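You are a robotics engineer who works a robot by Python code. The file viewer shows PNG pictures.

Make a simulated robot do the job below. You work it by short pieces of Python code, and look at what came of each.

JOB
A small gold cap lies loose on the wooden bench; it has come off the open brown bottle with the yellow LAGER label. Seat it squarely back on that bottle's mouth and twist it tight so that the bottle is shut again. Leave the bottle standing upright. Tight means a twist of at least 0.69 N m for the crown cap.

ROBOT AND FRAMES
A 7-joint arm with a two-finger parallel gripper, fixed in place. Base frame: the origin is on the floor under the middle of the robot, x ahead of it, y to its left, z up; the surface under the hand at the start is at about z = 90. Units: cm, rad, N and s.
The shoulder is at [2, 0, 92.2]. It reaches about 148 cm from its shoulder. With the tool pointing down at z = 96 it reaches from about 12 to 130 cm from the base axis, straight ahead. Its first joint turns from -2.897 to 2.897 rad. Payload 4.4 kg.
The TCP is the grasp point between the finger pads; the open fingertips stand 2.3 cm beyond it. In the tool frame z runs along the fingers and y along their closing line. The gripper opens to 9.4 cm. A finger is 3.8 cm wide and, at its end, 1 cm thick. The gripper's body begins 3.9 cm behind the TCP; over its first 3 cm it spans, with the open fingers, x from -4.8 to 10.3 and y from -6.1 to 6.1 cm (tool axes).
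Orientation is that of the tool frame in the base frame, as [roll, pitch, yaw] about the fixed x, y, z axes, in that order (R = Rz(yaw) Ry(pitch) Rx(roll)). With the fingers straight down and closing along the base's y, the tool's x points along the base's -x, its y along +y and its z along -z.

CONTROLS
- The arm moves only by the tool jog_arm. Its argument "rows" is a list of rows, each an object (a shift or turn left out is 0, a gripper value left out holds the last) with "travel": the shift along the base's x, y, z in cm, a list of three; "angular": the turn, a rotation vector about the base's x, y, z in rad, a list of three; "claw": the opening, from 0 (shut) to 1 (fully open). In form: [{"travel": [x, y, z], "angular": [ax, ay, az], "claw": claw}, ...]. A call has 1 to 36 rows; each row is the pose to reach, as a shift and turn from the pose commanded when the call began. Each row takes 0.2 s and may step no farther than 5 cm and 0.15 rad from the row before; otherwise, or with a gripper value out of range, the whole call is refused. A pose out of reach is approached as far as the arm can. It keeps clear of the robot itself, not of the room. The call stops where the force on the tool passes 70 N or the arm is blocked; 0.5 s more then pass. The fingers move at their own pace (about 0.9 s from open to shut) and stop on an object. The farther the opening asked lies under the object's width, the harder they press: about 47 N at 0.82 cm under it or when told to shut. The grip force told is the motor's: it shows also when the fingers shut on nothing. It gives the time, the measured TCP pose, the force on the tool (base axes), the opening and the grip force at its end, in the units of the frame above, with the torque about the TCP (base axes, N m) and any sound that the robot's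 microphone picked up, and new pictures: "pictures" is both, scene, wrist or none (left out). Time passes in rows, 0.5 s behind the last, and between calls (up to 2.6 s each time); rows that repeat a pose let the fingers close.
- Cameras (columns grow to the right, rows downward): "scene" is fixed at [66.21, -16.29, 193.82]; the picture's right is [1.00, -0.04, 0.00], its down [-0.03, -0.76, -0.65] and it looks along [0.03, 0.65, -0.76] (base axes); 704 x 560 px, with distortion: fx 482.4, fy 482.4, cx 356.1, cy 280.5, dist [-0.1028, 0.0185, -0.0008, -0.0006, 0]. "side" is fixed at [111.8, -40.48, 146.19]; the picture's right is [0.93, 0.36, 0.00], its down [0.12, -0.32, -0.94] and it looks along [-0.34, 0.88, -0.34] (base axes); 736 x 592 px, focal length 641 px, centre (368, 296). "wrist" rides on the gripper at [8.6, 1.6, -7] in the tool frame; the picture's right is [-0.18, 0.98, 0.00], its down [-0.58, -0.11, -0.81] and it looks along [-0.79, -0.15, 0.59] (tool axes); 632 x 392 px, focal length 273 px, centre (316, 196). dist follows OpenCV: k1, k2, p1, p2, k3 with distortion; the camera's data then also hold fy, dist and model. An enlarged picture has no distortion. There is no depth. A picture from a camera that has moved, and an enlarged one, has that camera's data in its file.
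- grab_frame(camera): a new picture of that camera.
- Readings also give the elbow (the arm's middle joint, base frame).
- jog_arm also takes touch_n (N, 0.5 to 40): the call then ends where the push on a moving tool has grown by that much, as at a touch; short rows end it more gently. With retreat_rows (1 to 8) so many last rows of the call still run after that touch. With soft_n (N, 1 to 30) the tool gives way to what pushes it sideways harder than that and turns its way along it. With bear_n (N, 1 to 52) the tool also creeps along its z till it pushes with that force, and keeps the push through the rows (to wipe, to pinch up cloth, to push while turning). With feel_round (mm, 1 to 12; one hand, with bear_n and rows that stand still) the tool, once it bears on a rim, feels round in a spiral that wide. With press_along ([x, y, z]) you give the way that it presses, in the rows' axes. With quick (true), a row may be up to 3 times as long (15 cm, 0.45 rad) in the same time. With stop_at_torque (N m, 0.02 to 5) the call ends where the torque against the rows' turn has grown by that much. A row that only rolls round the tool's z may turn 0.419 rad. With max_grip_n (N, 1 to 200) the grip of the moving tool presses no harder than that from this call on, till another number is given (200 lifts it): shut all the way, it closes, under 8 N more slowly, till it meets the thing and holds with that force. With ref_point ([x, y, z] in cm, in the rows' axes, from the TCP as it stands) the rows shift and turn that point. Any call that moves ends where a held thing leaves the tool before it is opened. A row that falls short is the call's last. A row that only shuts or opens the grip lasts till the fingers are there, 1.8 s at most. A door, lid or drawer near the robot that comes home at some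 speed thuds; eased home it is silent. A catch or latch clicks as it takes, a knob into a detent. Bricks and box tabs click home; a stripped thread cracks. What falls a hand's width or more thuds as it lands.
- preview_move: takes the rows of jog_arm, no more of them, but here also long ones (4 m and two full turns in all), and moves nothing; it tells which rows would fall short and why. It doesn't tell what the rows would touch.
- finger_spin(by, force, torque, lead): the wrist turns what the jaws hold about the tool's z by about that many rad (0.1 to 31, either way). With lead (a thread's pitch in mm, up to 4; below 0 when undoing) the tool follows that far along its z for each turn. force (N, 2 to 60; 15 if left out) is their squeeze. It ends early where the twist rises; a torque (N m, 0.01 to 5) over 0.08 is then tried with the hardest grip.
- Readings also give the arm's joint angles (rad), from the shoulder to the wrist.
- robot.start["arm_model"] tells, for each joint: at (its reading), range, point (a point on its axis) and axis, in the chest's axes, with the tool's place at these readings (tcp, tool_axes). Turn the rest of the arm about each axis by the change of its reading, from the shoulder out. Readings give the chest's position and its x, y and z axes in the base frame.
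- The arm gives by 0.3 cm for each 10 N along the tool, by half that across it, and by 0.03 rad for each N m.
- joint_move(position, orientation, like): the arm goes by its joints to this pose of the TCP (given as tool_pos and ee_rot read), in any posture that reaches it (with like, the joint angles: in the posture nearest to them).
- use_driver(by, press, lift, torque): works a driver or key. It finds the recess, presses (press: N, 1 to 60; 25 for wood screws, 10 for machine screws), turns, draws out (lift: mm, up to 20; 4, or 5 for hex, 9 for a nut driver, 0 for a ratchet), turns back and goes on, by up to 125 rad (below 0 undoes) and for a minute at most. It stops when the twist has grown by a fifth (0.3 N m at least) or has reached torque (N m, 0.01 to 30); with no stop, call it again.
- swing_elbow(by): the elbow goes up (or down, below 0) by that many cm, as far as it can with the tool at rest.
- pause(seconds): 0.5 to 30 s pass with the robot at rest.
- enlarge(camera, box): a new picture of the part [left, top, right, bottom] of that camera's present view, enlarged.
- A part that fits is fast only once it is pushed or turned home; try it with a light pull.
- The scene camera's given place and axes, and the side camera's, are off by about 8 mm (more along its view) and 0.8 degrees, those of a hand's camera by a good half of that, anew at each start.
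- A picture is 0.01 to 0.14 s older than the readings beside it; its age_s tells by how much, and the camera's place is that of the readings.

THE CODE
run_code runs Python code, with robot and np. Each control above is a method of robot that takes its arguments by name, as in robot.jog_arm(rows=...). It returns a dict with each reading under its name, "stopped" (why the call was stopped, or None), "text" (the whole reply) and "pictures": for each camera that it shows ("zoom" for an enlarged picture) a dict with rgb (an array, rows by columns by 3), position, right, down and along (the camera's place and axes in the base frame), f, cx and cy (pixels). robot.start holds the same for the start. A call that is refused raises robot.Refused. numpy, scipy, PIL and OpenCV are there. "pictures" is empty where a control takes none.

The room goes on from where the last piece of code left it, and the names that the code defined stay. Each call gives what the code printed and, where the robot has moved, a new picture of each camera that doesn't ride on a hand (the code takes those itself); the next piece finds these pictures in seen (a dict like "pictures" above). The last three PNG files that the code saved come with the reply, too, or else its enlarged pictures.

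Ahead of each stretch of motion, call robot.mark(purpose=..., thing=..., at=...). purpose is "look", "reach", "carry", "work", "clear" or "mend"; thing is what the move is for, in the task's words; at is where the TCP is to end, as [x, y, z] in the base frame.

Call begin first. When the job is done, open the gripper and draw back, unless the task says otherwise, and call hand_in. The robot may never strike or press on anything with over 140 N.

Request:
begin()

```text
The code runs in /workdir/runs/start0.
time: 0.0
tool_pos: [21.76, 48.61, 134.5]
ee_rot: [3.141, 0.0, 3.14]
contact_force: [0.6, -0.3, 0.2]
ft_torque: [0.03, -0.01, -0.01]
opening: 9.39
gripper_force: 0.2
joint angles: [-1.185, -0.801, 1.093, 1.271, 0.0, 1.58, 1.185]
elbow: [-1.83, -9.11, 146.85]
chest position: [-0.06, 0.08, 92.27]
chest axes: [[1.0, -0.0002, 0.0], [0.0002, 1.0, 0.0], [0.0, 0.0, 1.0]]
at 0 s; pictures: scene, side
```

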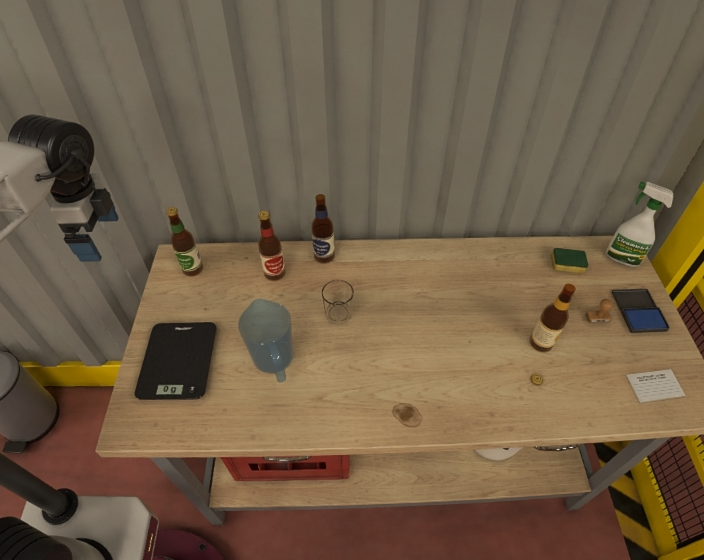

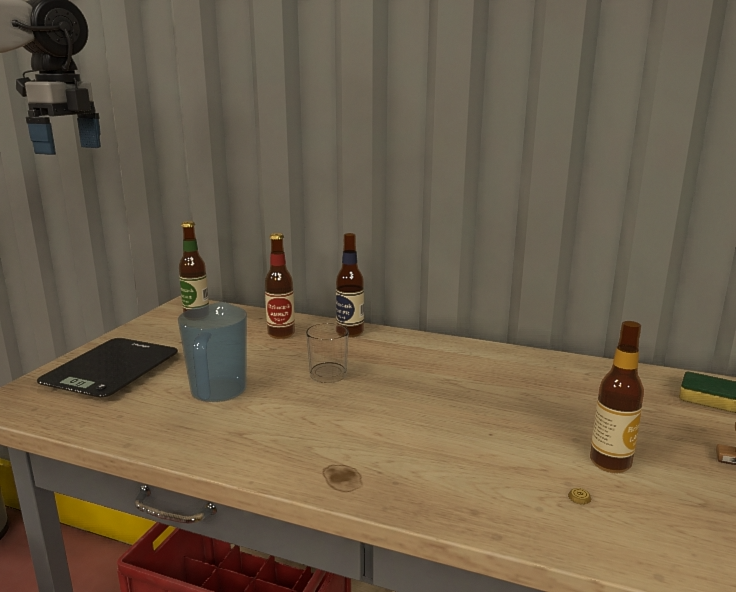

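```python
print(robot.start.keys())
for k,v in robot.start.items():
    if k not in('pictures','text'): print(k,v)
for c,p in robot.start['pictures'].items():
    print(c,{k:v for k,v in p.items() if k!='rgb'})
from PIL import Image
z1=robot.enlarge(camera='side',box=[540,310,700,520])
z2=robot.enlarge(camera='scene',box=[500,275,610,395])
z3=robot.enlarge(camera='side',box=[555,475,605,515])
for i,z in enumerate([z1,z2,z3]):
    p=z['pictures']['zoom']; print({k:v for k,v in p.items() if k!='rgb'},p['rgb'].shape)
    Image.fromarray(p['rgb']).save(f'z{i}.png')
```

```text
dict_keys(['stopped', 'text', 'time', 'tool_pos', 'ee_rot', 'contact_force', 'ft_torque', 'opening', 'gripper_force', 'joint angles', 'elbow', 'chest position', 'chest axes', 'pictures', 'arm_model'])
stopped None
time 0.0
tool_pos [21.76, 48.61, 134.5]
ee_rot [3.141, 0.0, 3.14]
contact_force [0.6, -0.3, 0.2]
ft_torque [0.03, -0.01, -0.01]
opening 9.39
gripper_force 0.2
joint angles [-1.185, -0.801, 1.093, 1.271, 0.0, 1.58, 1.185]
elbow [-1.83, -9.11, 146.85]
chest position [-0.06, 0.08, 92.27]
chest axes [[1.0, -0.0002, 0.0], [0.0002, 1.0, 0.0], [0.0, 0.0, 1.0]]
arm_model {'at': [-1.18543, -0.80146, 1.09205, 1.27112, 0.0, 1.5797, 1.1856], 'range': [[-2.86234, 2.86234], [-1.46608, 2.05949], [-0.45379, 1.65806], [0.03491, 2.56563], [-2.86234, 2.86234], [-2.00713, 2.00713], [-3.00197, 3.00197]], 'point': [[2.0, 0.0, -22.19], [2.0, 0.0, 0.0], [-7.13, -22.5, 23.52], [-1.72, -9.17, 54.49], [5.77, 9.29, 59.57], [21.72, 48.61, 59.95], [21.72, 48.61, 52.95]], 'axis': [[0.0, 0.0, -1.0], [-0.9267, 0.3759, 0.0], [-0.9267, 0.3759, 0.0], [-0.9267, 0.3759, 0.0], [0.3759, 0.9266, 0.0089], [-0.9267, 0.3759, -0.0001], [0.0, 0.0, -1.0]], 'slides': [False, False, False, False, False, False, False], 'tcp': [21.72, 48.6,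 42.25], 'tool_axes': [[-1.0, 0.0002, 0.0], [0.0002, 1.0, 0.0], [0.0, 0.0, -1.0]]}
scene {'position': array([ 66.21, -16.29, 193.82]), 'right': array([ 0.9993, -0.0385,  0.    ]), 'down': array([-0.0291, -0.7555, -0.6545]), 'along': array([ 0.0252,  0.654 , -0.7561]), 'f': 482.4, 'cx': 356.1, 'cy': 280.5, 'fy': 482.4, 'dist': array([-0.1028,  0.0185, -0.0008, -0.0006,  0.    ]), 'model': 'radial', 'age_s': 0.062}
wrist {'position': array([ 13.15,  50.1 , 141.63]), 'right': array([ 1.847e-01,  9.828e-01, -7.000e-04]), 'down': array([ 0.5818, -0.1087,  0.806 ]), 'along': array([ 0.7921, -0.1492, -0.5919]), 'f': 272.9, 'cx': 316.0, 'cy': 196.0, 'age_s': 0.071}
side {'position': array([111.8 , -40.48, 146.19]), 'right': array([0.9336, 0.3584, 0.    ]), 'down': array([ 0.1214, -0.3163, -0.9409]), 'along': array([-0.3372,  0.8784, -0.3388]), 'f': 641.2, 'cx': 368.0, 'cy': 296.0, 'age_s': 0.078}
{'position': array([111.8 , -40.48, 146.19]), 'right': array([0.9336, 0.3584, 0.    ]), 'down': array([ 0.1214, -0.3163, -0.9409]), 'along': array([-0.3372,  0.8784, -0.3388]), 'f': 1807.5, 'cx': -301.4, 'cy': -39.5, 'age_s': 0.078} (592, 736, 3)
{'position': array([ 66.21, -16.29, 193.82]), 'right': array([ 0.9993, -0.0385,  0.    ]), 'down': array([-0.0291, -0.7555, -0.6545]), 'along': array([ 0.0252,  0.654 , -0.7561]), 'f': 2183.4, 'cx': -573.0, 'cy': 25.0, 'age_s': 0.062} (563, 704, 3)
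{'position': array([111.8 , -40.48, 146.19]), 'right': array([0.9336, 0.3584, 0.    ]), 'down': array([ 0.1214, -0.3163, -0.9409]), 'along': array([-0.3372,  0.8784, -0.3388]), 'f': 9438.2, 'cx': -2752.6, 'cy': -2633.3, 'age_s': 0.078} (592, 736, 3)
at 0 s; pictures: z0.png, z1.png, z2.png
```

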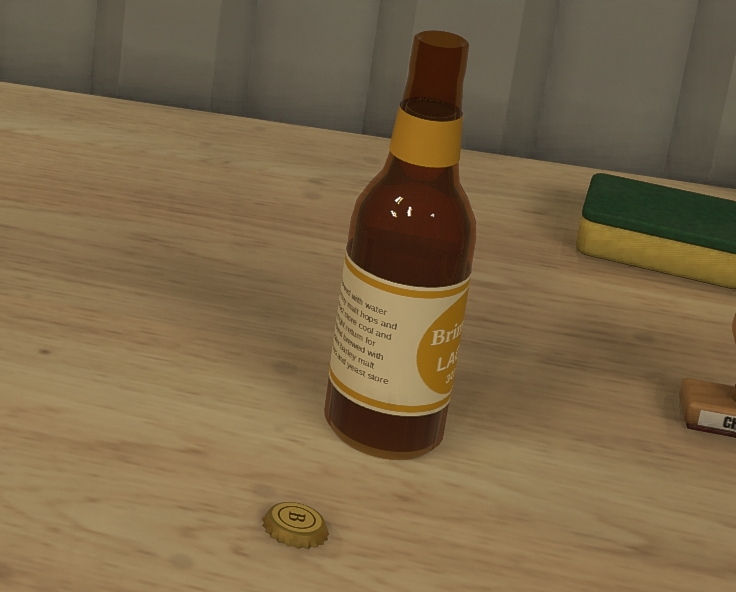

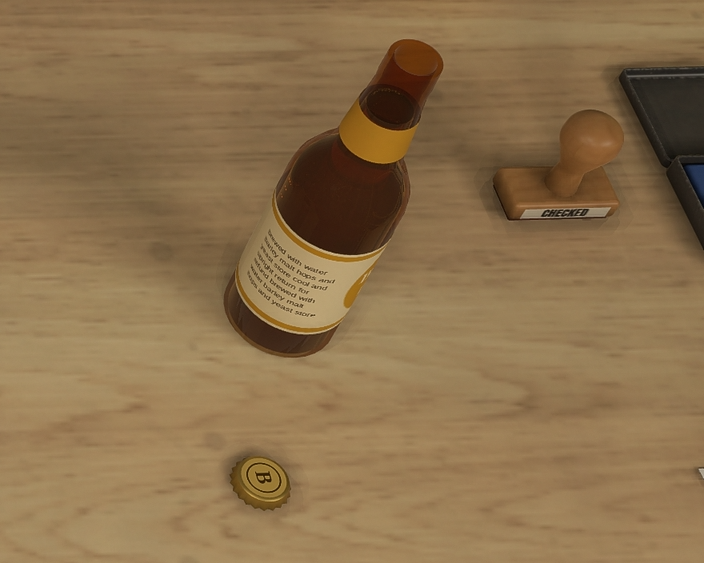

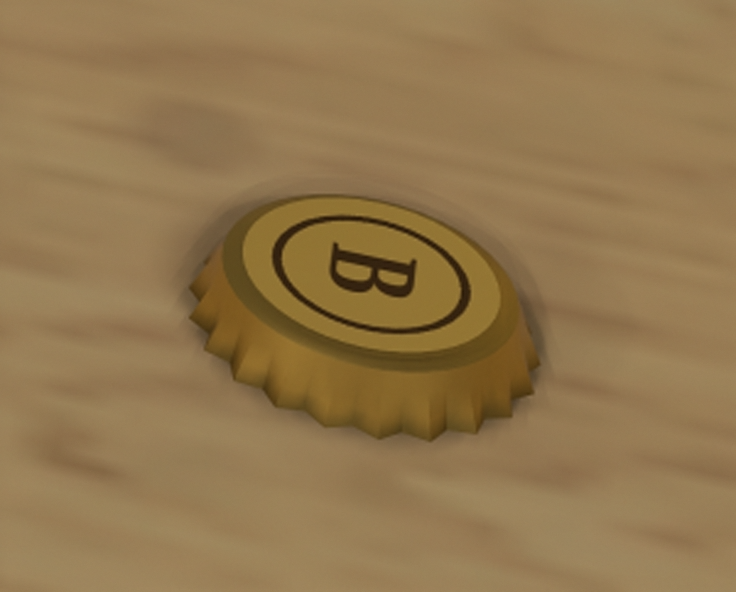

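```python
import cv2
def ray(p,u,v):
    if 'dist' in p and p.get('dist') is not None:
        K=np.array([[p['f'],0,p['cx']],[0,p.get('fy',p['f']),p['cy']],[0,0,1]])
        x,y=cv2.undistortPoints(np.array([[[u,v]]],float),K,np.array(p['dist']))[0,0]
    else:
        x,y=(u-p['cx'])/p['f'],(v-p['cy'])/p['f']
    d=np.array(p['along'])+x*np.array(p['right'])+y*np.array(p['down'])
    return np.array(p['position'],float),d/np.linalg.norm(d)
def tri(*rs):
    A=np.zeros((3,3));b=np.zeros(3)
    for o,d in rs:
        M=np.eye(3)-np.outer(d,d);A+=M;b+=M@o
    x=np.linalg.solve(A,b)
    return x,[np.linalg.norm(np.cross(x-o,d)) for o,d in rs]
def onz(r,z):
    o,d=r;return o+d*(z-o[2])/d[2]
def proj(p,X):
    X=np.array(X,float)-np.array(p['position']);z=X@np.array(p['along'])
    x,y=X@np.array(p['right'])/z,X@np.array(p['down'])/z
    if p.get('dist') is not None:
        k1,k2,p1,p2,k3=p['dist'];r2=x*x+y*y;f=1+k1*r2+k2*r2*r2+k3*r2**3
        x,y=x*f+2*p1*x*y+p2*(r2+2*x*x),y*f+p1*(r2+2*y*y)+2*p2*x*y
    return np.array([p['cx']+p['f']*x,p['cy']+p.get('fy',p['f'])*y])
S=z1['pictures']['zoom'];C=z2['pictures']['zoom']
print('cap',tri(ray(S,297,517),ray(C,263,477)))
print('mouth',tri(ray(S,442,39),ray(C,417,57)))
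print('cap z90.6',onz(ray(S,297,517),90.6),onz(ray(C,263,477),90.6))
print('base',tri(ray(S,385,428),ray(C,281,313)))
print('spot',tri(ray(S,182,563),ray(C,213,441)))
a=robot.enlarge(camera='side',box=[605,312,655,362])
b=robot.enlarge(camera='scene',box=[548,275,588,315])
c=robot.enlarge(camera='side',box=[0,60,130,170])
for i,z in enumerate([a,b,c]):
    p=z['pictures']['zoom']; print({k:v for k,v in p.items() if k in('f','cx','cy')},p['rgb'].shape)
    Image.fromarray(p['rgb']).save(f'z{i}.png')
```

```text
cap (array([112.72701529,  39.68458884,  90.29738015]), [np.float64(0.13566481384774304), np.float64(0.13566481384774468)])
mouth (array([116.66225681,  49.96776649, 112.46008766]), [np.float64(0.284402775086327), np.float64(0.28440277508632)])
cap z90.6 [112.61899632  39.09616877  90.6       ] [112.72618262  39.61063255  90.6       ]
base (array([116.74380564,  50.01592371,  89.93022581]), [np.float64(0.29147587820431475), np.float64(0.2914758782043017)])
spot (array([109.44025819,  41.56413819,  87.17677646]), [np.float64(2.892972674491144), np.float64(2.892972674491136)])
{'f': 7591.6, 'cx': -2734.1, 'cy': -189.4} (592, 736, 3)
{'f': 6621.7, 'cx': -2621.1, 'cy': 76.0} (563, 704, 3)
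{'f': 3450.7, 'cx': 1980.5, 'cy': 1270.1} (592, 736, 3)
at 0 s; pictures: z0.png, z1.png, z2.png
```

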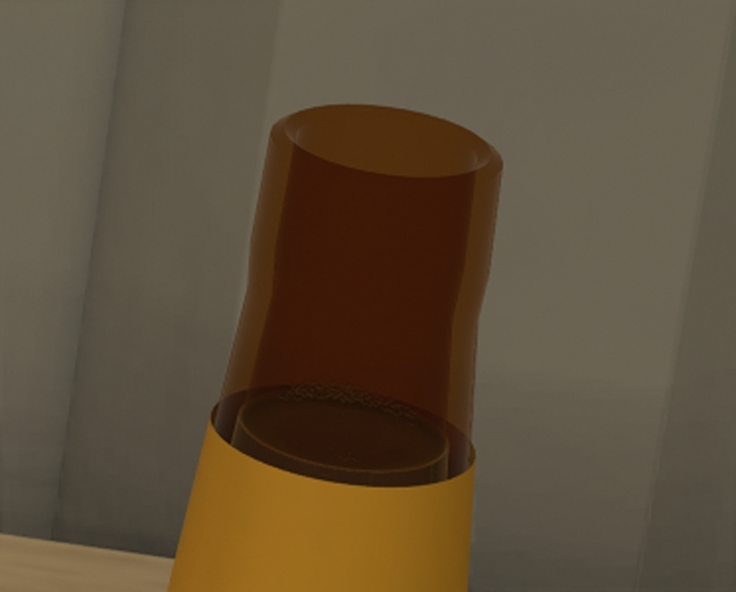

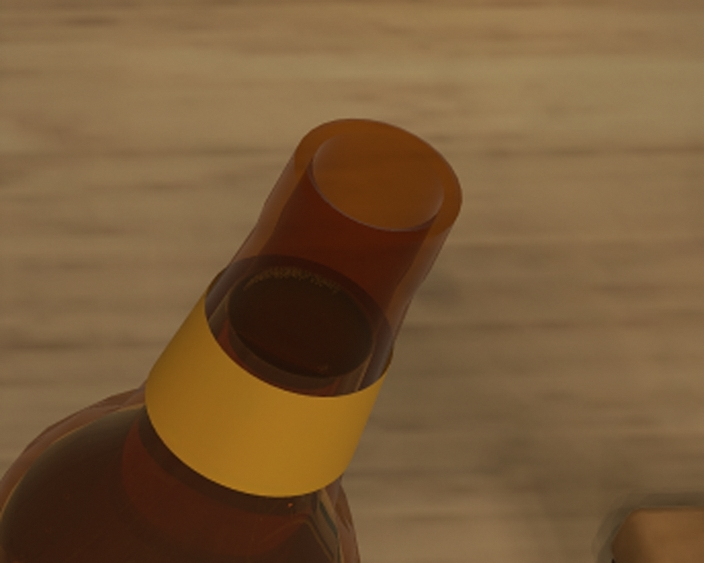

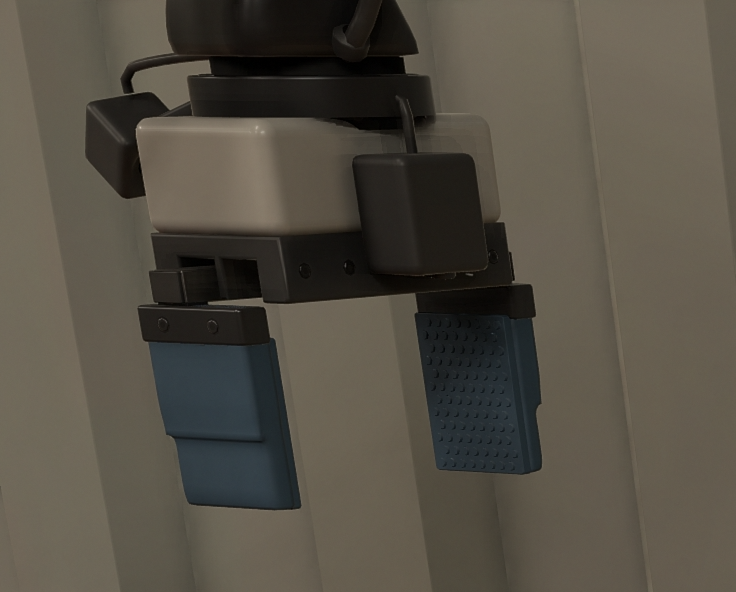

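```python
Image.fromarray(robot.start['pictures']['wrist']['rgb']).save('w0.png')
d=robot.enlarge(camera='side',box=[250,222,370,282])
e=robot.enlarge(camera='scene',box=[40,170,140,270])
for i,z in enumerate([d,e]):
    p=z['pictures']['zoom']; print({k:v for k,v in p.items() if k in('f','cx','cy')},p['rgb'].shape)
    Image.fromarray(p['rgb']).save(f'y{i}.png')
```

```text
{'f': 3932.6, 'cx': 723.7, 'cy': 565.9} (592, 736, 3)
{'f': 2582.2, 'cx': 1830.7, 'cy': 620.1} (563, 704, 3)
at 0 s; pictures: w0.png, y0.png, y1.png
```

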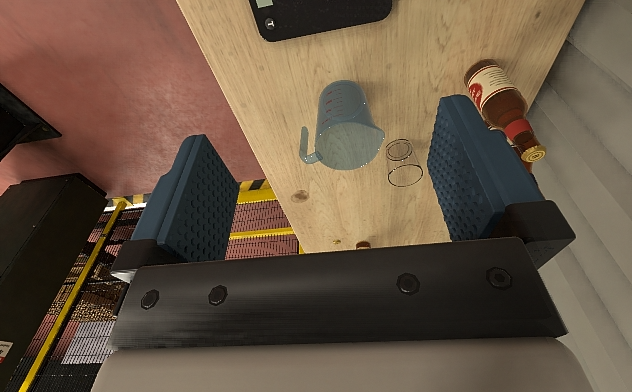

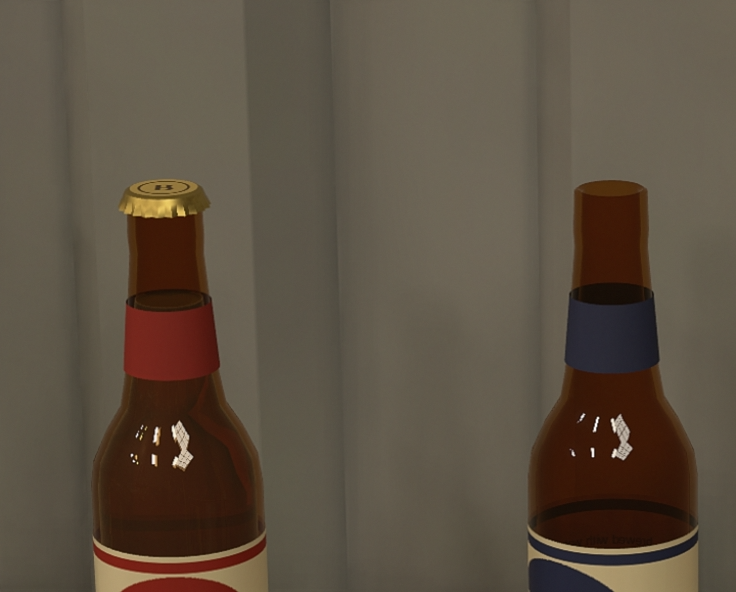

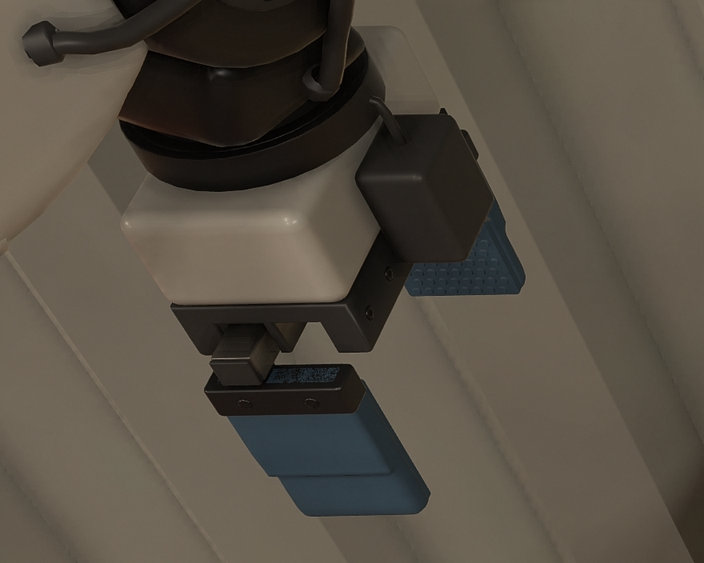

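```python
t0=np.array(robot.start['tool_pos'])
for tgt in [(112.7,39.7,92.2),(112.7,39.7,105),(112.7,39.7,117),(116.7,50,114),(116.7,50,116),(116.7,50,119),(114,48.5,117),(110,47,117)]:
    r=robot.preview_move(rows=[{'travel':list(np.array(tgt)-t0)}])
    print(tgt,r['text'])
```

```text
(112.7, 39.7, 92.2) every row is in reach
(112.7, 39.7, 105) every row is in reach
(112.7, 39.7, 117) every row is in reach
(116.7, 50, 114) would fall short: row 1 (row 1: the arm is stretched; short by 0.8 cm and 0.0 rad; no clear posture reaches the last pose from here)
(116.7, 50, 116) would fall short: row 1 (row 1: the arm is stretched; short by 1.5 cm and 0.0 rad; no clear posture reaches the last pose from here)
(116.7, 50, 119) would fall short: row 1 (row 1: the arm is stretched; short by 2.8 cm and 0.0 rad; no clear posture reaches the last pose from here)
(114, 48.5, 117) every row is in reach
(110, 47, 117) every row is in reach
at 0 s; pictures: scene, side
```

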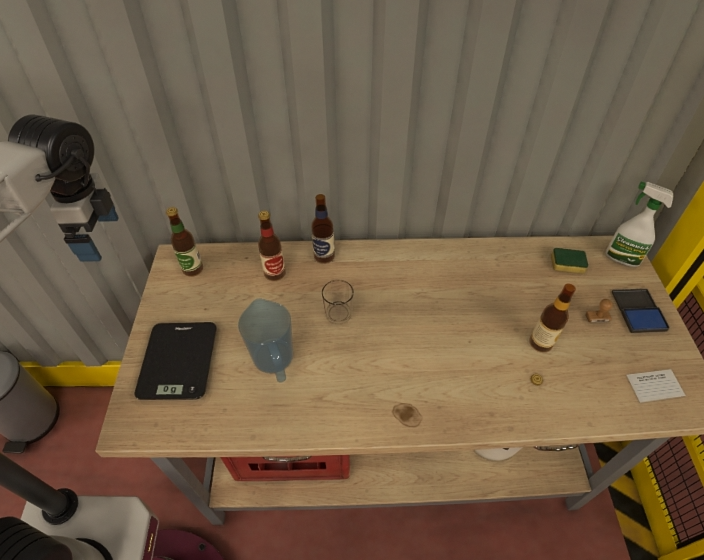

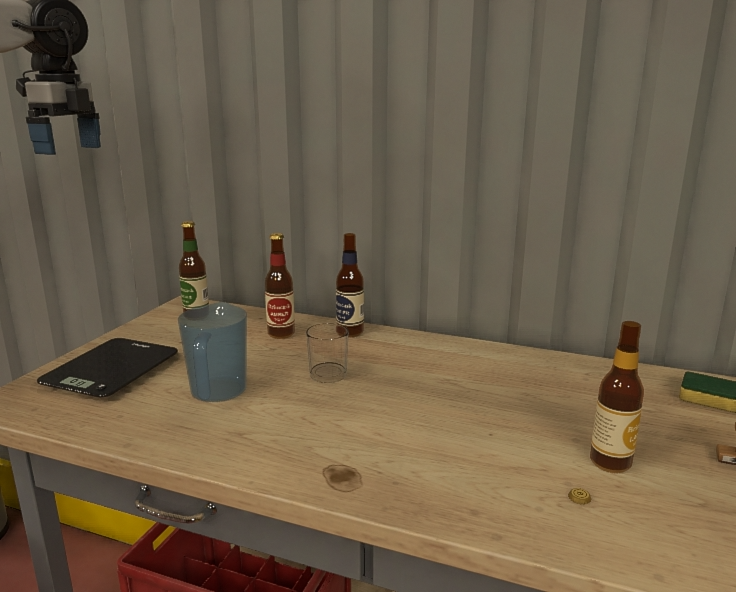

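```python
d=robot.enlarge(camera='side',box=[0,0,200,165])
e=robot.enlarge(camera='scene',box=[0,100,190,270])
for i,z in enumerate([d,e]):
    p=z['pictures']['zoom']; print({k:v for k,v in p.items() if k in('f','cx','cy')},p['rgb'].shape)
    im=p['rgb'].copy()
    im=(255*(im/255.)**0.6).astype(np.uint8)
    T=t0
    pts=[T+[sx*1.9,sy*4.7,-2.3] for sx in(-1,1) for sy in(-1,1)]+[T+[0,0,17.7],T+[0,0,10.7],T]
    for X in pts:
        u=proj(p,X); cv2.circle(im,tuple(int(round(a)) for a in u),3,(255,0,0),-1)
    Image.fromarray(im).save(f'y{i}.png')
```

```text
{'f': 2300.5, 'cx': 1320.3, 'cy': 1062.0} (592, 736, 3)
{'f': 1486.2, 'cx': 1198.9, 'cy': 595.6} (563, 704, 3)
at 0 s; pictures: y0.png, y1.png
```

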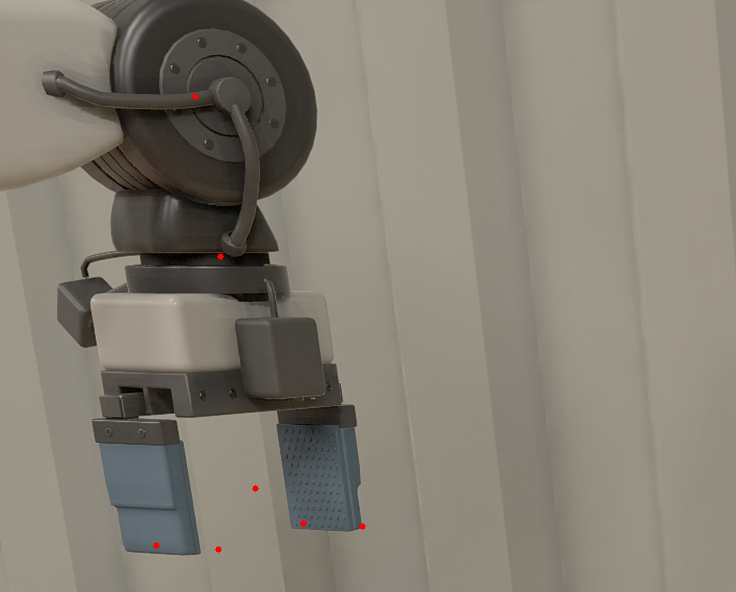

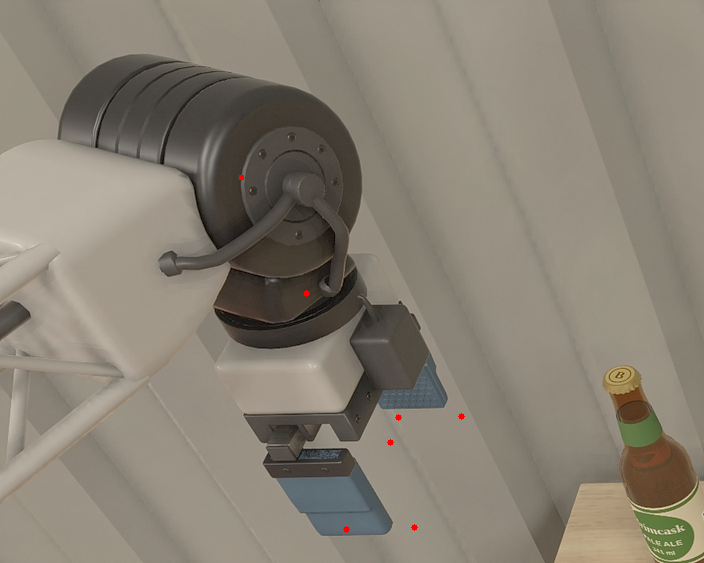

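```python
from scipy.spatial.transform import Rotation as Rot
def Rof(r): return Rot.from_euler('xyz',r['ee_rot'])
R0=Rot.from_matrix(np.diag([-1.,1.,-1.]))
def toolR(yaw,lean=0.,az=0.411):
    ax=np.array([-np.sin(az),np.cos(az),0])
    return Rot.from_rotvec(-lean*ax)*Rot.from_rotvec([0,0,yaw])*R0
def smooth(n):
    s=np.arange(1,n+1)/n
    return 0.5*(s)+0.5*(1-np.cos(np.pi*s))/2 if n<6 else (lambda v:np.cumsum(v)/v.sum())(np.minimum(1,np.minimum((np.arange(n)+0.7)/(n*0.22),(n-np.arange(n)-0.5)/(n*0.3))))
def line(p0,Ra,p1,Rb,n,c0=None,c1=None):
    rv=(Rb*Ra.inv()).as_rotvec();rows=[]
    for s in smooth(n):
        r={'travel':[float(a) for a in (np.array(p1)-p0)*s],'angular':[float(a) for a in rv*s]}
        if c1 is not None: r['claw']=float(c0+(c1-c0)*s)
        rows.append(r)
    return rows
def show(r):
    print({k:r[k] for k in r if k not in('text','pictures','chest position','chest axes','elbow')})
Rg=toolR(0.411,np.radians(20));zg=Rg.apply([0,0,1]);print(zg)
P=np.array([116.7,50.0,111.3]);pre=P-8*zg;print(pre)
rows=line(t0,Rof(robot.start),pre,Rg,27,1.0,0.7)
print(np.max(np.linalg.norm(np.diff([[0,0,0]]+[r['travel'] for r in rows],axis=0),axis=1)))
pv=robot.preview_move(rows=rows);print(pv['text'])
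if 'every row' in pv['text']:
    robot.mark(purpose='reach',thing='brown bottle with the yellow LAGER label',at=[float(a) for a in P-zg])
    r1=robot.jog_arm(rows=rows,pictures='wrist');show(r1)
    cmdP,cmdR=pre.copy(),Rg
    W1=robot.grab_frame(camera='wrist')['pictures']['wrist']
    Image.fromarray(W1['rgb']).save('w1.png')
```

```text
[ 0.31353731  0.13664603 -0.93969262]
[114.19170155  48.9068318  118.81754097]
4.645166428764604
every row is in reach
{'stopped': None, 'time': 6.3, 'tool_pos': [114.14, 48.9, 118.94], 'ee_rot': [-3.138, 0.351, -2.727], 'contact_force': [0.4, 0.2, -0.3], 'ft_torque': [0.02, -0.01, -0.02], 'opening': 6.59, 'gripper_force': 0.0, 'joint angles': [-0.412, 0.67, 0.546, 0.279, -0.002, 1.297, -0.002], "joints allow a turn about the tool's z of": [2.967, -2.967]}
at 6 s; pictures: scene, side, w1.png
```

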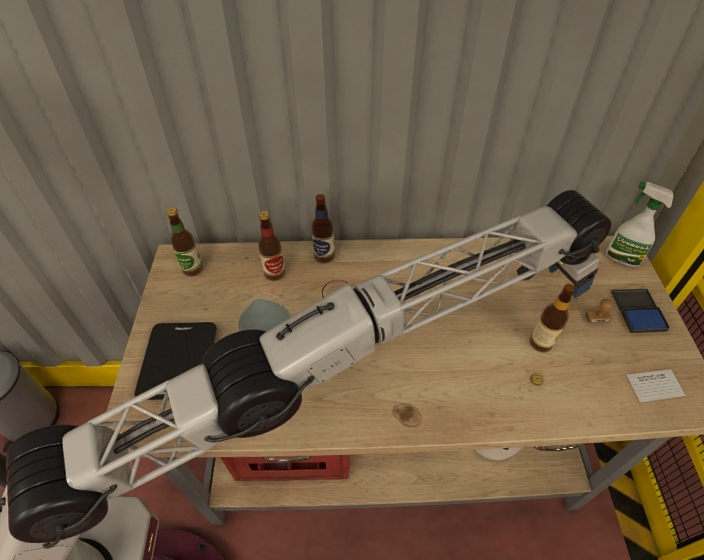

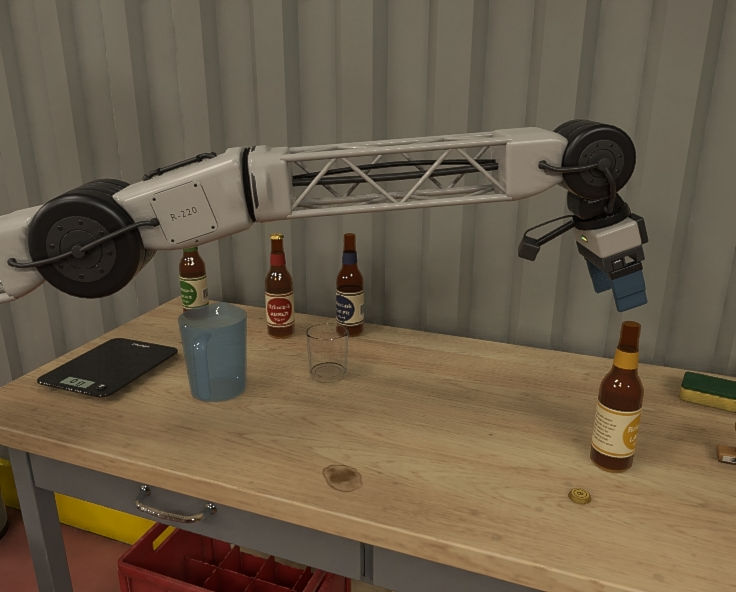

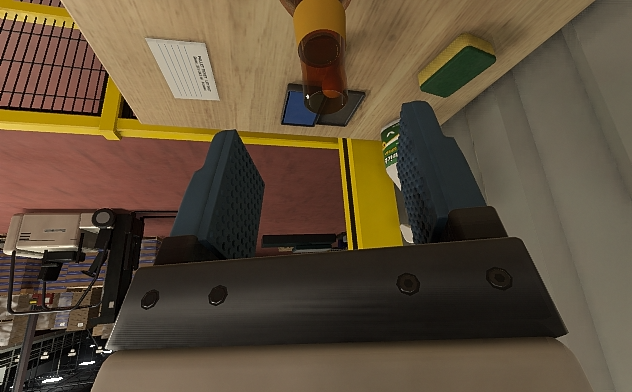

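```python
def ez(cam,box,name,g=0.65):
    p=robot.enlarge(camera=cam,box=box)['pictures']['zoom']
    im=(255*(p['rgb']/255.)**g).astype(np.uint8)
    Image.fromarray(im).save(name+'.png');return p
A_w=ez('wrist',[200,0,460,162],'a0')
A_s=ez('side',[570,240,690,345],'a1')
A_c=ez('scene',[545,250,615,310],'a2')
print({k:v for k,v in A_w.items() if k!='rgb'})
def tp(r,x): return np.array(r['tool_pos'])+Rof(r).apply(x)
for p in (A_w,A_s,A_c):
    print([ (sx,sy,proj(p,tp(r1,[sx*1.9,sy*3.295,2.3])).round(1).tolist()) for sx in(-1,1) for sy in(-1,1)],proj(p,[116.7,50,112.5]))
```

```text
{'position': array([103.91,  46.14, 122.6 ]), 'right': array([-0.238 ,  0.9694,  0.0603]), 'down': array([0.2899, 0.0117, 0.957 ]), 'along': array([ 0.927 ,  0.2453, -0.2838]), 'f': 660.3, 'cx': 282.1, 'cy': 474.3, 'age_s': 0.082}
[(-1, -1, [151.7, 433.9]), (-1, 1, [457.4, 396.1]), (1, -1, [77.9, 296.6]), (1, 1, [463.8, 235.6])] [285.84337635 225.1439904 ]
[(-1, -1, [471.9, 321.5]), (-1, 1, [351.5, 233.0]), (1, -1, [314.6, 376.4]), (1, 1, [205.3, 284.5])] [389.78109662 464.57279151]
[(-1, -1, [410.9, 317.4]), (-1, 1, [209.6, 128.3]), (1, -1, [271.4, 406.4]), (1, 1, [75.3, 213.9])] [243.59511667 354.33095155]
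at 6 s; pictures: a0.png, a1.png, a2.png
```

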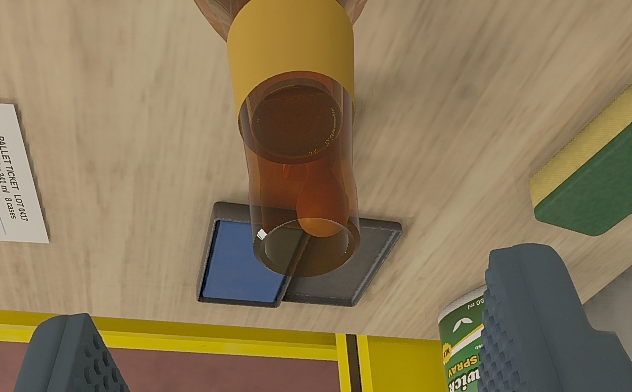

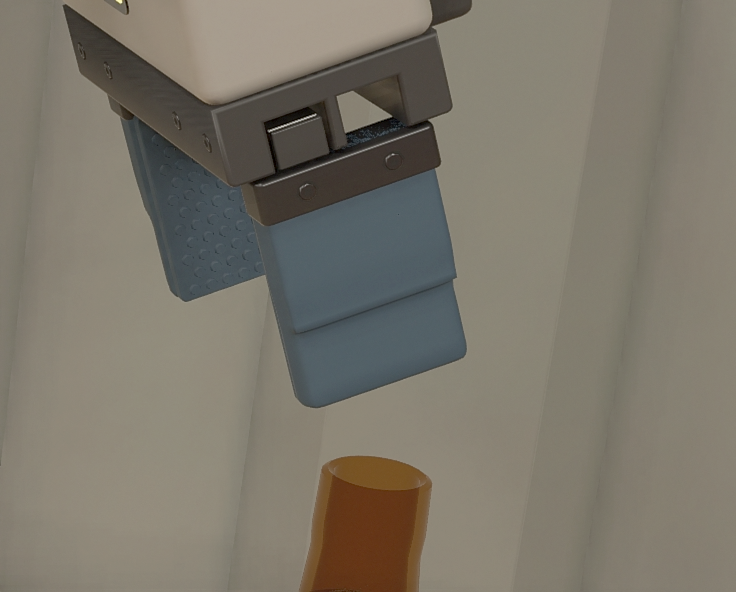

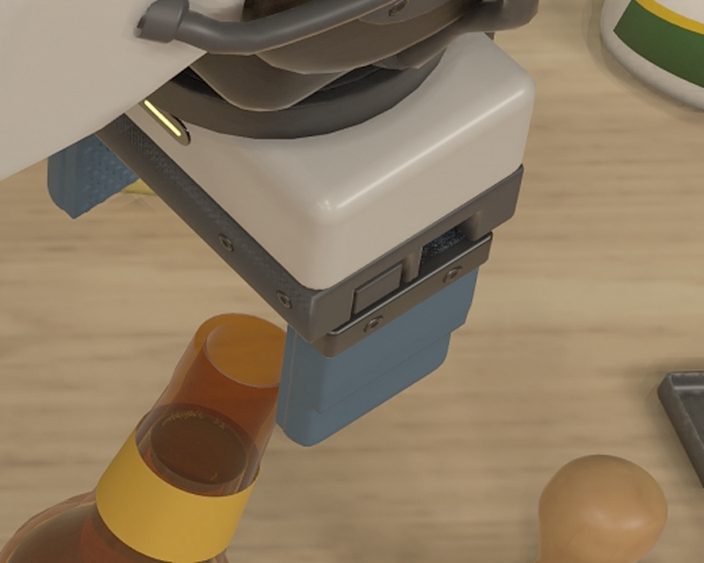

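```python
from scipy.optimize import least_squares
st=robot.start
def camd(base,**kw):
    d={k:v for k,v in base.items() if k not in('rgb','dist','fy')};d.update(kw);return d
SP=st['pictures']
def corr(p,e):
    # e: position error (3, camera axes) and rotation error (3, camera axes)
    M=np.array([p['right'],p['down'],p['along']],float).T
    U,_,Vt=np.linalg.svd(M);M=U@Vt
    M2=M@Rot.from_rotvec(e[3:]).as_matrix()
    q={k:v for k,v in p.items() if k!='rgb'}
    q['position']=np.array(p['position'])+M@e[:3];q['right'],q['down'],q['along']=M2.T
    return q
obs=[] # cam, pic, point(name or xyz), uv, sigma px
def fin(cam,p,r,x,uv,s): obs.append((cam,p,tp(r,x),np.array(uv,float),s))
def pt(cam,p,n,uv,s): obs.append((cam,p,n,np.array(uv,float),s))
h=3.295
fin('side',A_s,r1,[1.9,h,2.3],(184,303),4);fin('side',A_s,r1,[1.9,-h-1,2.3],(308,410),5);fin('side',A_s,r1,[-1.9,-h-1,2.3],(469,357),4)
fin('scene',A_c,r1,[1.9,h,2.3],(73,219),5);fin('scene',A_c,r1,[1.9,-h-1,2.3],(305,449),5);fin('scene',A_c,r1,[-1.9,-h-1,2.3],(447,363),5)
fin('wrist',A_w,r1,[1.9,-h,2.3],(88,313),4);fin('wrist',A_w,r1,[1.9,h,2.3],(489,250),4)
fin('wrist',W1,r1,[-1.9,-h,2.3],(265,183),2)
h=4.695
p=camd(SP['side'],f=3450.7,cx=1980.5,cy=1270.1)
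fin('side',p,st,[1.9,-h-1,2.3],(187,507),4);fin('side',p,st,[-1.9,-h,2.3],(301,508),4);fin('side',p,st,[1.9,h,2.3],(437,472),4);fin('side',p,st,[-1.9,h,2.3],(527,476),4)
p=camd(SP['scene'],f=2582.2,cx=1830.7,cy=620.1)
fin('scene',p,st,[1.9,-h-1,2.3],(304,517),4);fin('scene',p,st,[-1.9,-h-1,2.3],(416,516),4);fin('scene',p,st,[-1.9,h,2.3],(521,295),4)
fin('wrist',SP['wrist'],st,[1.9,-h,2.3],(204,134),2);fin('wrist',SP['wrist'],st,[1.9,h,2.3],(440,97),2);fin('wrist',SP['wrist'],st,[-1.9,-h,2.3],(240,185),2);fin('wrist',SP['wrist'],st,[-1.9,h,2.3],(427,162),2)
pt('side',A_s,'mouth',(377,473),2);pt('scene',camd(SP['scene'],f=6621.7,cx=-2621.1,cy=76.0),'mouth',(378,181),3);pt('wrist',A_w,'mouth',(306,245),3)
pt('side',camd(SP['side'],f=9438.2,cx=-2752.6,cy=-2633.3),'cap',(372,274),3);pt('scene',C,'cap',(263,477),1.2)
pt('side',camd(SP['side'],f=3932.6,cx=723.7,cy=565.9),'red',(164,187),2);pt('scene',SP['scene'],'red',(264,214),1);pt('wrist',SP['wrist'],'red',(535.5,155),1.5)
guess={'mouth':[116.7,50,112.5],'cap':[112.7,39.7,90.5],'red':[47,68,112.6]}
cams=['scene','side','wrist']
def solve(verbose=True):
    names=list(guess)
    def res(x):
        E={c:x[6*i:6*i+6] for i,c in enumerate(cams)};Pn={n:x[18+3*i:21+3*i] for i,n in enumerate(names)}
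        o=[]
        for c,p,X,uv,s in obs:
            X=Pn[X] if isinstance(X,str) else (X(Pn) if callable(X) else X)
            o+=list((proj(corr(p,E[c]),X)-uv)/s)
        for c in cams:
            k=0.6 if c=='wrist' else 1
            o+=list(E[c][:3]/(0.7*k))+list(E[c][3:]/(0.011*k))
        return np.array(o)
    x0=np.r_[np.zeros(18),np.concatenate([guess[n] for n in names])]
    s=least_squares(res,x0);x=s.x
    cov=np.linalg.inv(s.jac.T@s.jac);sd=np.sqrt(np.diag(cov))
    E={c:x[6*i:6*i+6] for i,c in enumerate(cams)};Pn={n:x[18+3*i:21+3*i] for i,n in enumerate(names)}
    if verbose:
        for c in cams: print(c,E[c].round(3))
        for i,n in enumerate(names): print(n,Pn[n].round(2),sd[18+3*i:21+3*i].round(2))
        print(s.fun[:-18].reshape(-1,2).round(1).tolist())
    return E,Pn
E,Pn=solve()
```

```text
scene [ 3.810e-01 -1.080e-01  1.218e+00 -1.000e-03  1.000e-03 -6.000e-03]
side [ 0.415 -0.089  0.192  0.003  0.002 -0.002]
wrist [-0.26  -0.368  0.317 -0.004  0.003  0.001]
mouth [116.88  50.27 112.67] [0.06 0.08 0.07]
cap [113.1   40.16  90.57] [0.06 0.2  0.18]
red [ 47.13  76.08 113.02] [0.15 0.24 0.17]
[[-0.1, -0.2], [0.4, 0.0], [0.0, -0.5], [0.4, 1.0], [-0.3, 0.4], [-0.2, -0.3], [-0.7, -0.6], [-1.2, -0.2], [0.1, 1.0], [0.1, -0.0], [1.0, 0.2], [-0.4, -0.3], [-0.9, -0.0], [-0.5, -0.0], [1.5, -0.4], [-0.6, 0.3], [1.3, -1.1], [0.6, -0.7], [1.2, 0.8], [-0.2, 1.3], [-0.2, 0.4], [0.1, -0.6], [-0.4, 0.1], [0.1, -0.0], [-0.1, 0.1], [0.1, -0.0], [-0.2, 0.4], [0.2, 0.2]]
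at 6 s; pictures: none, as the robot has not moved
```

```python
P=np.array([116.88,50.27,111.4]);g=P-1.0*zg
rows=line(cmdP,cmdR,g,Rg,6,0.7,0.48)
rows.append({**rows[-1],'claw':0.0})
robot.mark(purpose='reach',thing='brown bottle with the yellow LAGER label',at=[float(a) for a in g])
r2=robot.jog_arm(rows=rows,max_grip_n=30);show(r2);print(r2['text'])
cmdP=g.copy()
B_w=ez('wrist',[200,30,460,222],'a0')
B_s=ez('side',[570,280,690,385],'a1')
```

```text
{'stopped': None, 'time': 8.9, 'tool_pos': [116.42, 50.14, 112.36], 'ee_rot': [-3.14, 0.351, -2.727], 'contact_force': [-0.7, -0.2, -0.5], 'ft_torque': [0.04, 0.01, 0.0], 'opening': 2.75, 'gripper_force': 27.6, 'joint angles': [-0.414, 0.75, 0.487, 0.323, -0.002, 1.234, 0.0], "joints allow a turn about the tool's z of": [2.967, -2.967]}
time: 8.9
tool_pos: [116.42, 50.14, 112.36]
ee_rot: [-3.14, 0.351, -2.727]
contact_force: [-0.7, -0.2, -0.5]
ft_torque: [0.04, 0.01, 0.0]
opening: 2.75
gripper_force: 27.6
joint angles: [-0.414, 0.75, 0.487, 0.323, -0.002, 1.234, 0.0]
elbow: [53.94, 22.66, 123.45]
joints allow a turn about the tool's z of: [2.967, -2.967]
chest position: [-0.06, 0.08, 92.27]
chest axes: [[1.0, 0.0, 0.0], [0.0, 1.0, 0.0], [0.0, 0.0, 1.0]]
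at 9 s; pictures: scene, side, a0.png, a1.png
```

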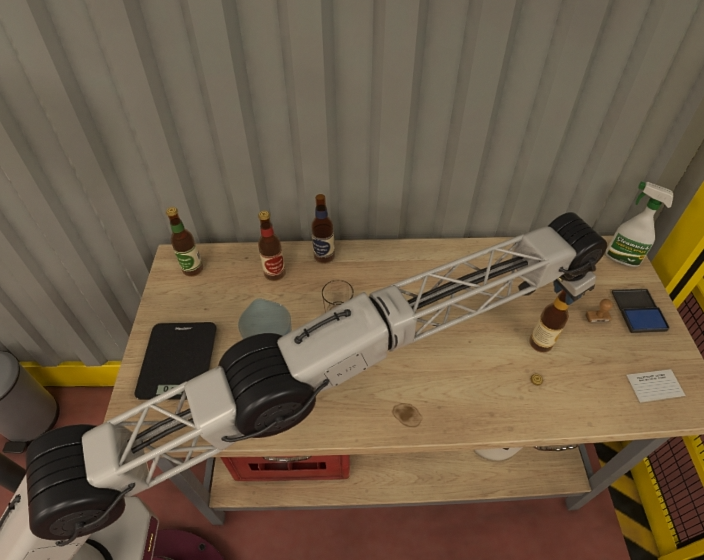

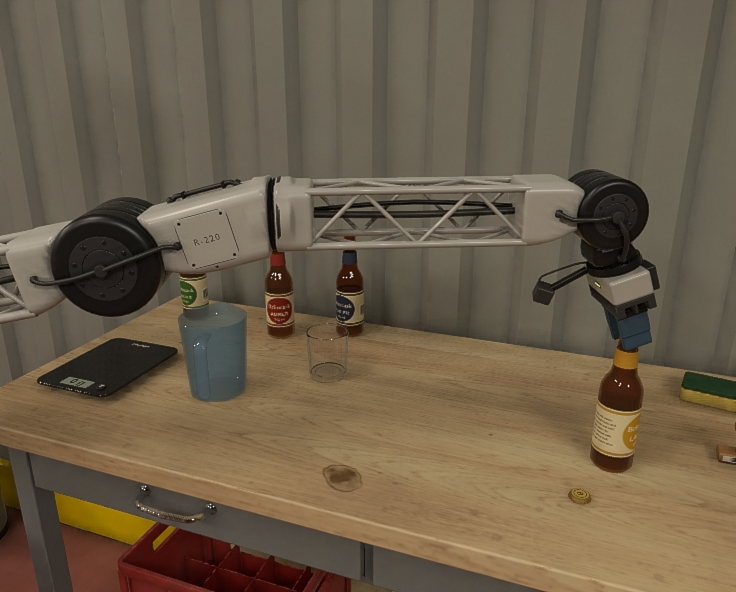

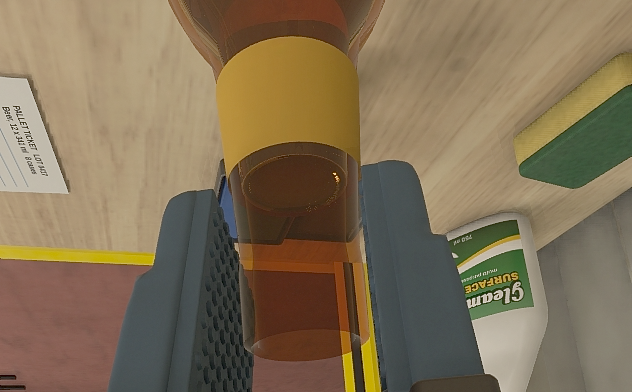

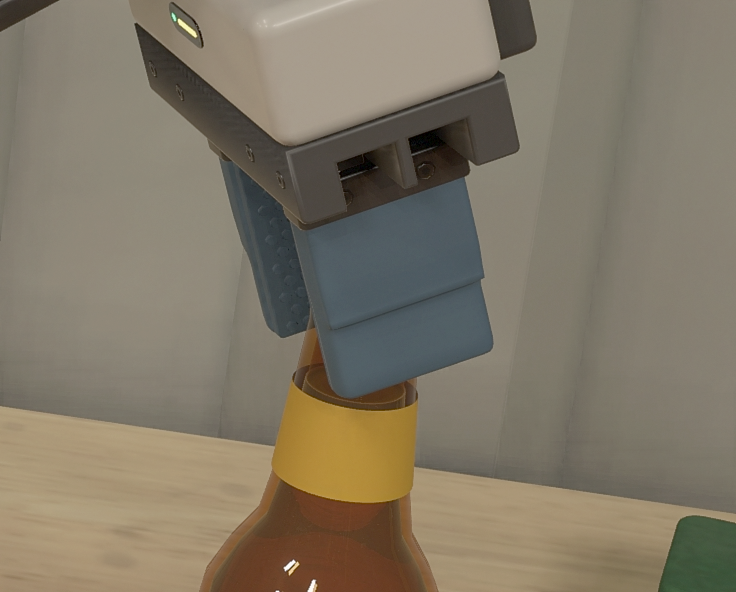

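```python
d=np.array([-4.5,0.5,0])
ss=[0,0.0,0.06,0.2,0.4,0.62,0.82,0.95,1,1,1,1]
zz=[0.3,0.7,1.05,1.25,1.3,1.25,1.1,0.85,0.55,0.3,0.1,-0.04]
rows=[{'travel':[float(d[0]*s),float(d[1]*s),float(z)]} for s,z in zip(ss,zz)]
robot.mark(purpose='carry',thing='brown bottle with the yellow LAGER label',at=[float(a) for a in cmdP+d])
r3=robot.jog_arm(rows=rows);show(r3)
cmdP=cmdP+d+[0,0,-0.04]
C_w=ez('wrist',[200,30,460,222],'a0')
C_s=ez('side',[510,300,690,485],'a1')
```

```text
{'stopped': None, 'time': 11.6, 'tool_pos': [112.07, 50.61, 112.39], 'ee_rot': [-3.139, 0.348, -2.728], 'contact_force': [0.4, 0.0, -3.6], 'ft_torque': [0.09, 0.01, 0.0], 'opening': 2.75, 'gripper_force': 27.4, 'joint angles': [-0.433, 0.606, 0.595, 0.429, -0.009, 1.164, 0.021], "joints allow a turn about the tool's z of": [2.967, -2.967]}
at 12 s; pictures: scene, side, a0.png, a1.png
```

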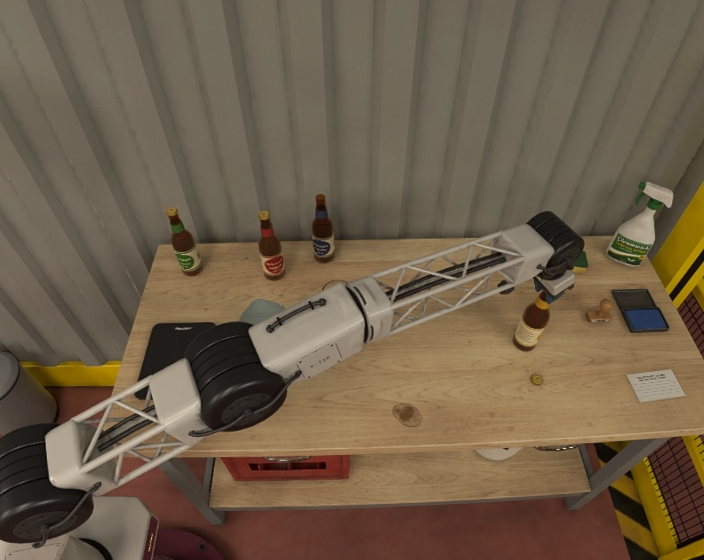

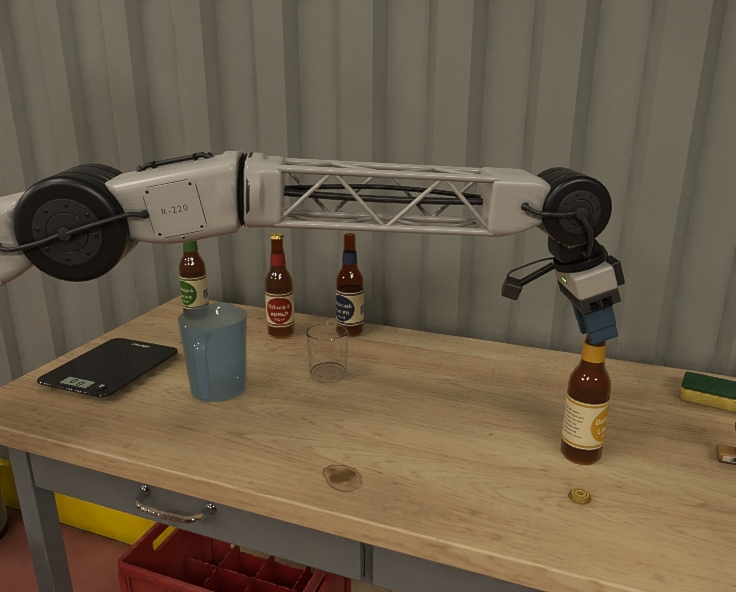

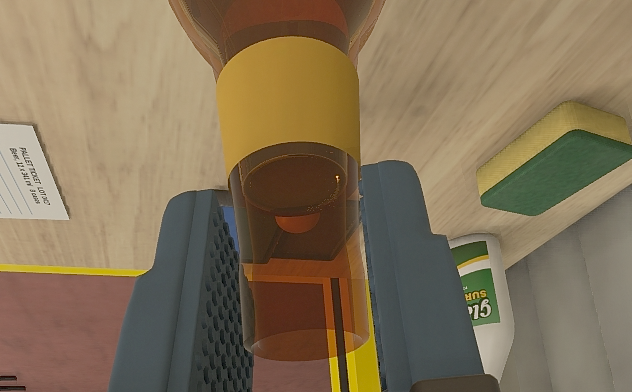

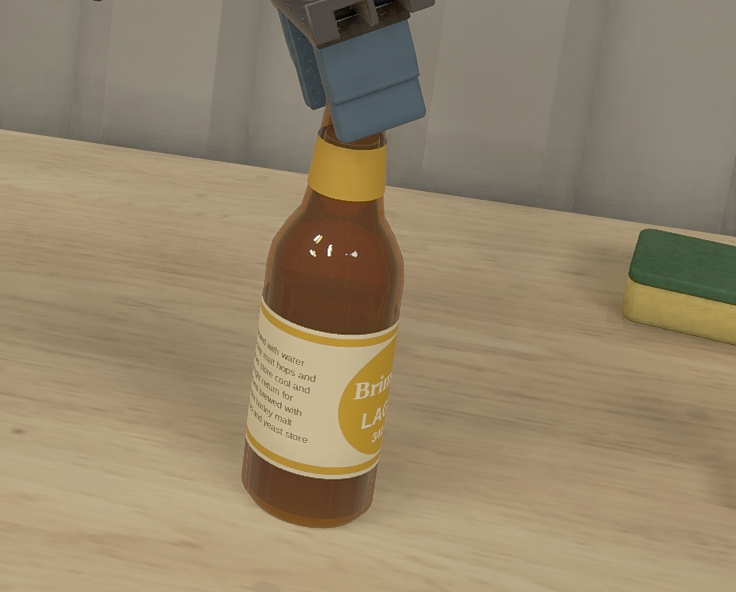

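```python
hub,err=tri(ray(corr(camd(SP['scene'],f=1486.2,cx=1198.9,cy=595.6),E['scene']),302,188),ray(corr(camd(SP['side'],f=2300.5,cx=1320.3,cy=1062.),E['side']),230,95))
print(hub-(t0+[0,0,17.7]),err,np.linalg.norm(hub-(t0+[0,0,17.7])))
for uv in [(61,135),(75,85),(110,55)]:
    o,dd=ray(corr(camd(SP['scene'],f=1486.2,cx=1198.9,cy=595.6),E['scene']),*uv)
    print(uv,(onz((o,dd),152.2+3)-(t0+[0,0,17.7]))@np.array([0.9267,-0.3759,0]))
# black box on the -x side
bx,err=tri(ray(corr(camd(SP['scene'],f=2582.2,cx=1830.7,cy=620.1),E['scene']),460,262),ray(corr(camd(SP['side'],f=3450.7,cx=1980.5,cy=1270.1),E['side']),395,274))
print(bx-t0,err)
bot=np.array([116.88,50.27])+np.array(r3['tool_pos'][:2])-r2['tool_pos'][:2];print('bottle',bot)
cap=Pn['cap'];azc=np.arctan2(cap[1],cap[0]-2)
print(azc,'lateral',(bot-cap[:2])@[-np.sin(azc),np.cos(azc)],'radial',(bot-cap[:2])@[np.cos(azc),np.sin(azc)])
```

```text
[ 4.86232152 -2.08616165  0.05242658] [np.float64(0.07107379863169504), np.float64(0.07107379863167454)] 5.291218156143877
(61, 135) -3.547983780597681
(75, 85) -6.3943912880662905
(110, 55) -7.013925302085612
[ 4.52751972 -1.94311939  4.79128561] [np.float64(0.2545006507842023), np.float64(0.2545006507842013)]
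bottle [112.53  50.74]
0.34686987221377713 lateral 10.142685911800303 radial 3.0601847966541103
at 12 s; pictures: none, as the robot has not moved
```

```python
from scipy.interpolate import PchipInterpolator as PC
def path(p0,Ra,Rb,wps,rs,cl=None):
    # wps: [(row,pos)], rs: [(row,fraction of turn)], cl: [(row,claw)]
    n=wps[-1][0];k=np.arange(1,n+1)
    def ip(L):
        t=[a for a,_ in L];v=np.array([b for _,b in L],float)
        return PC([t[0]-1]+t+[t[-1]+1],np.concatenate([v[:1],v,v[-1:]]))(np.clip(k,t[0],t[-1]))
    Pp=ip([(0,p0)]+wps);F=ip(rs);rv=(Rb*Ra.inv()).as_rotvec()
    rows=[{'travel':[float(a) for a in Pp[i]-p0],'angular':[float(a) for a in rv*F[i]]} for i in range(n)]
    if cl:
        for r,c in zip(rows,ip(cl)): r['claw']=float(np.clip(c,0,1))
    T=np.array([[0,0,0]]+[r['travel'] for r in rows]);A=np.array([[0,0,0]]+[r['angular'] for r in rows])
    print('max step',np.linalg.norm(np.diff(T,axis=0),axis=1).max().round(2),np.linalg.norm(np.diff(A,axis=0),axis=1).max().round(3))
    return rows
robot.mark(purpose='clear',thing='brown bottle with the yellow LAGER label',at=[float(a) for a in cmdP+[0,0,-0.15]])
r4=robot.jog_arm(rows=[{'travel':[0,0,-0.15]},{'travel':[0,0,-0.15],'claw':0.58}]);show(r4)
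cmdP=cmdP+[0,0,-0.15]
Rc=toolR(1.6)
above=np.array([113.1,40.16,96.5])
rows=path(cmdP,cmdR,Rc,[(4,cmdP-5.0*zg),(7,[111.0,46.3,118.0]),(10,[112.6,41.2,115.0]),(13,[113.1,40.16,107.5]),(19,above)],[(3,0),(6,0.19),(13,0.87),(16,1.0)])
pv=robot.preview_move(rows=rows);print(pv['text'])
for r in rows: print((cmdP+r['travel']).round(1),np.round(np.linalg.norm(r['angular']),2))
D_w=ez('wrist',[200,30,460,222],'a0')
D_s=ez('side',[510,300,690,485],'a1')
```

```text
{'stopped': None, 'time': 12.5, 'tool_pos': [111.93, 50.74, 112.2], 'ee_rot': [-3.139, 0.348, -2.728], 'contact_force': [-0.3, 0.3, 0.1], 'ft_torque': [-0.01, 0.03, -0.03], 'opening': 5.47, 'gripper_force': 0.0, 'joint angles': [-0.433, 0.602, 0.599, 0.433, -0.009, 1.161, 0.021], "joints allow a turn about the tool's z of": [2.967, -2.967]}
max step 2.85 0.139
every row is in reach
[111.8  50.6 112.8] 0.0
[111.3  50.4 114.2] 0.0
[110.7  50.2 115.8] 0.0
[110.5  50.  116.8] 0.04
[110.6  49.2 117.4] 0.13
[110.8  47.8 117.8] 0.23
[111.   46.3 118. ] 0.34
[111.5  44.5 117.5] 0.47
[112.1  42.5 116.4] 0.6
[112.6  41.2 115. ] 0.74
[112.8  40.7 112.9] 0.87
[113.   40.3 110.1] 0.99
[113.1  40.2 107.5] 1.07
[113.1  40.2 105.2] 1.15
[113.1  40.2 102.7] 1.21
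[113.1  40.2 100.4] 1.23
[113.1  40.2  98.4] 1.23
[113.1  40.2  97. ] 1.23
[113.1  40.2  96.5] 1.23
at 13 s; pictures: scene, side, a0.png, a1.png
```

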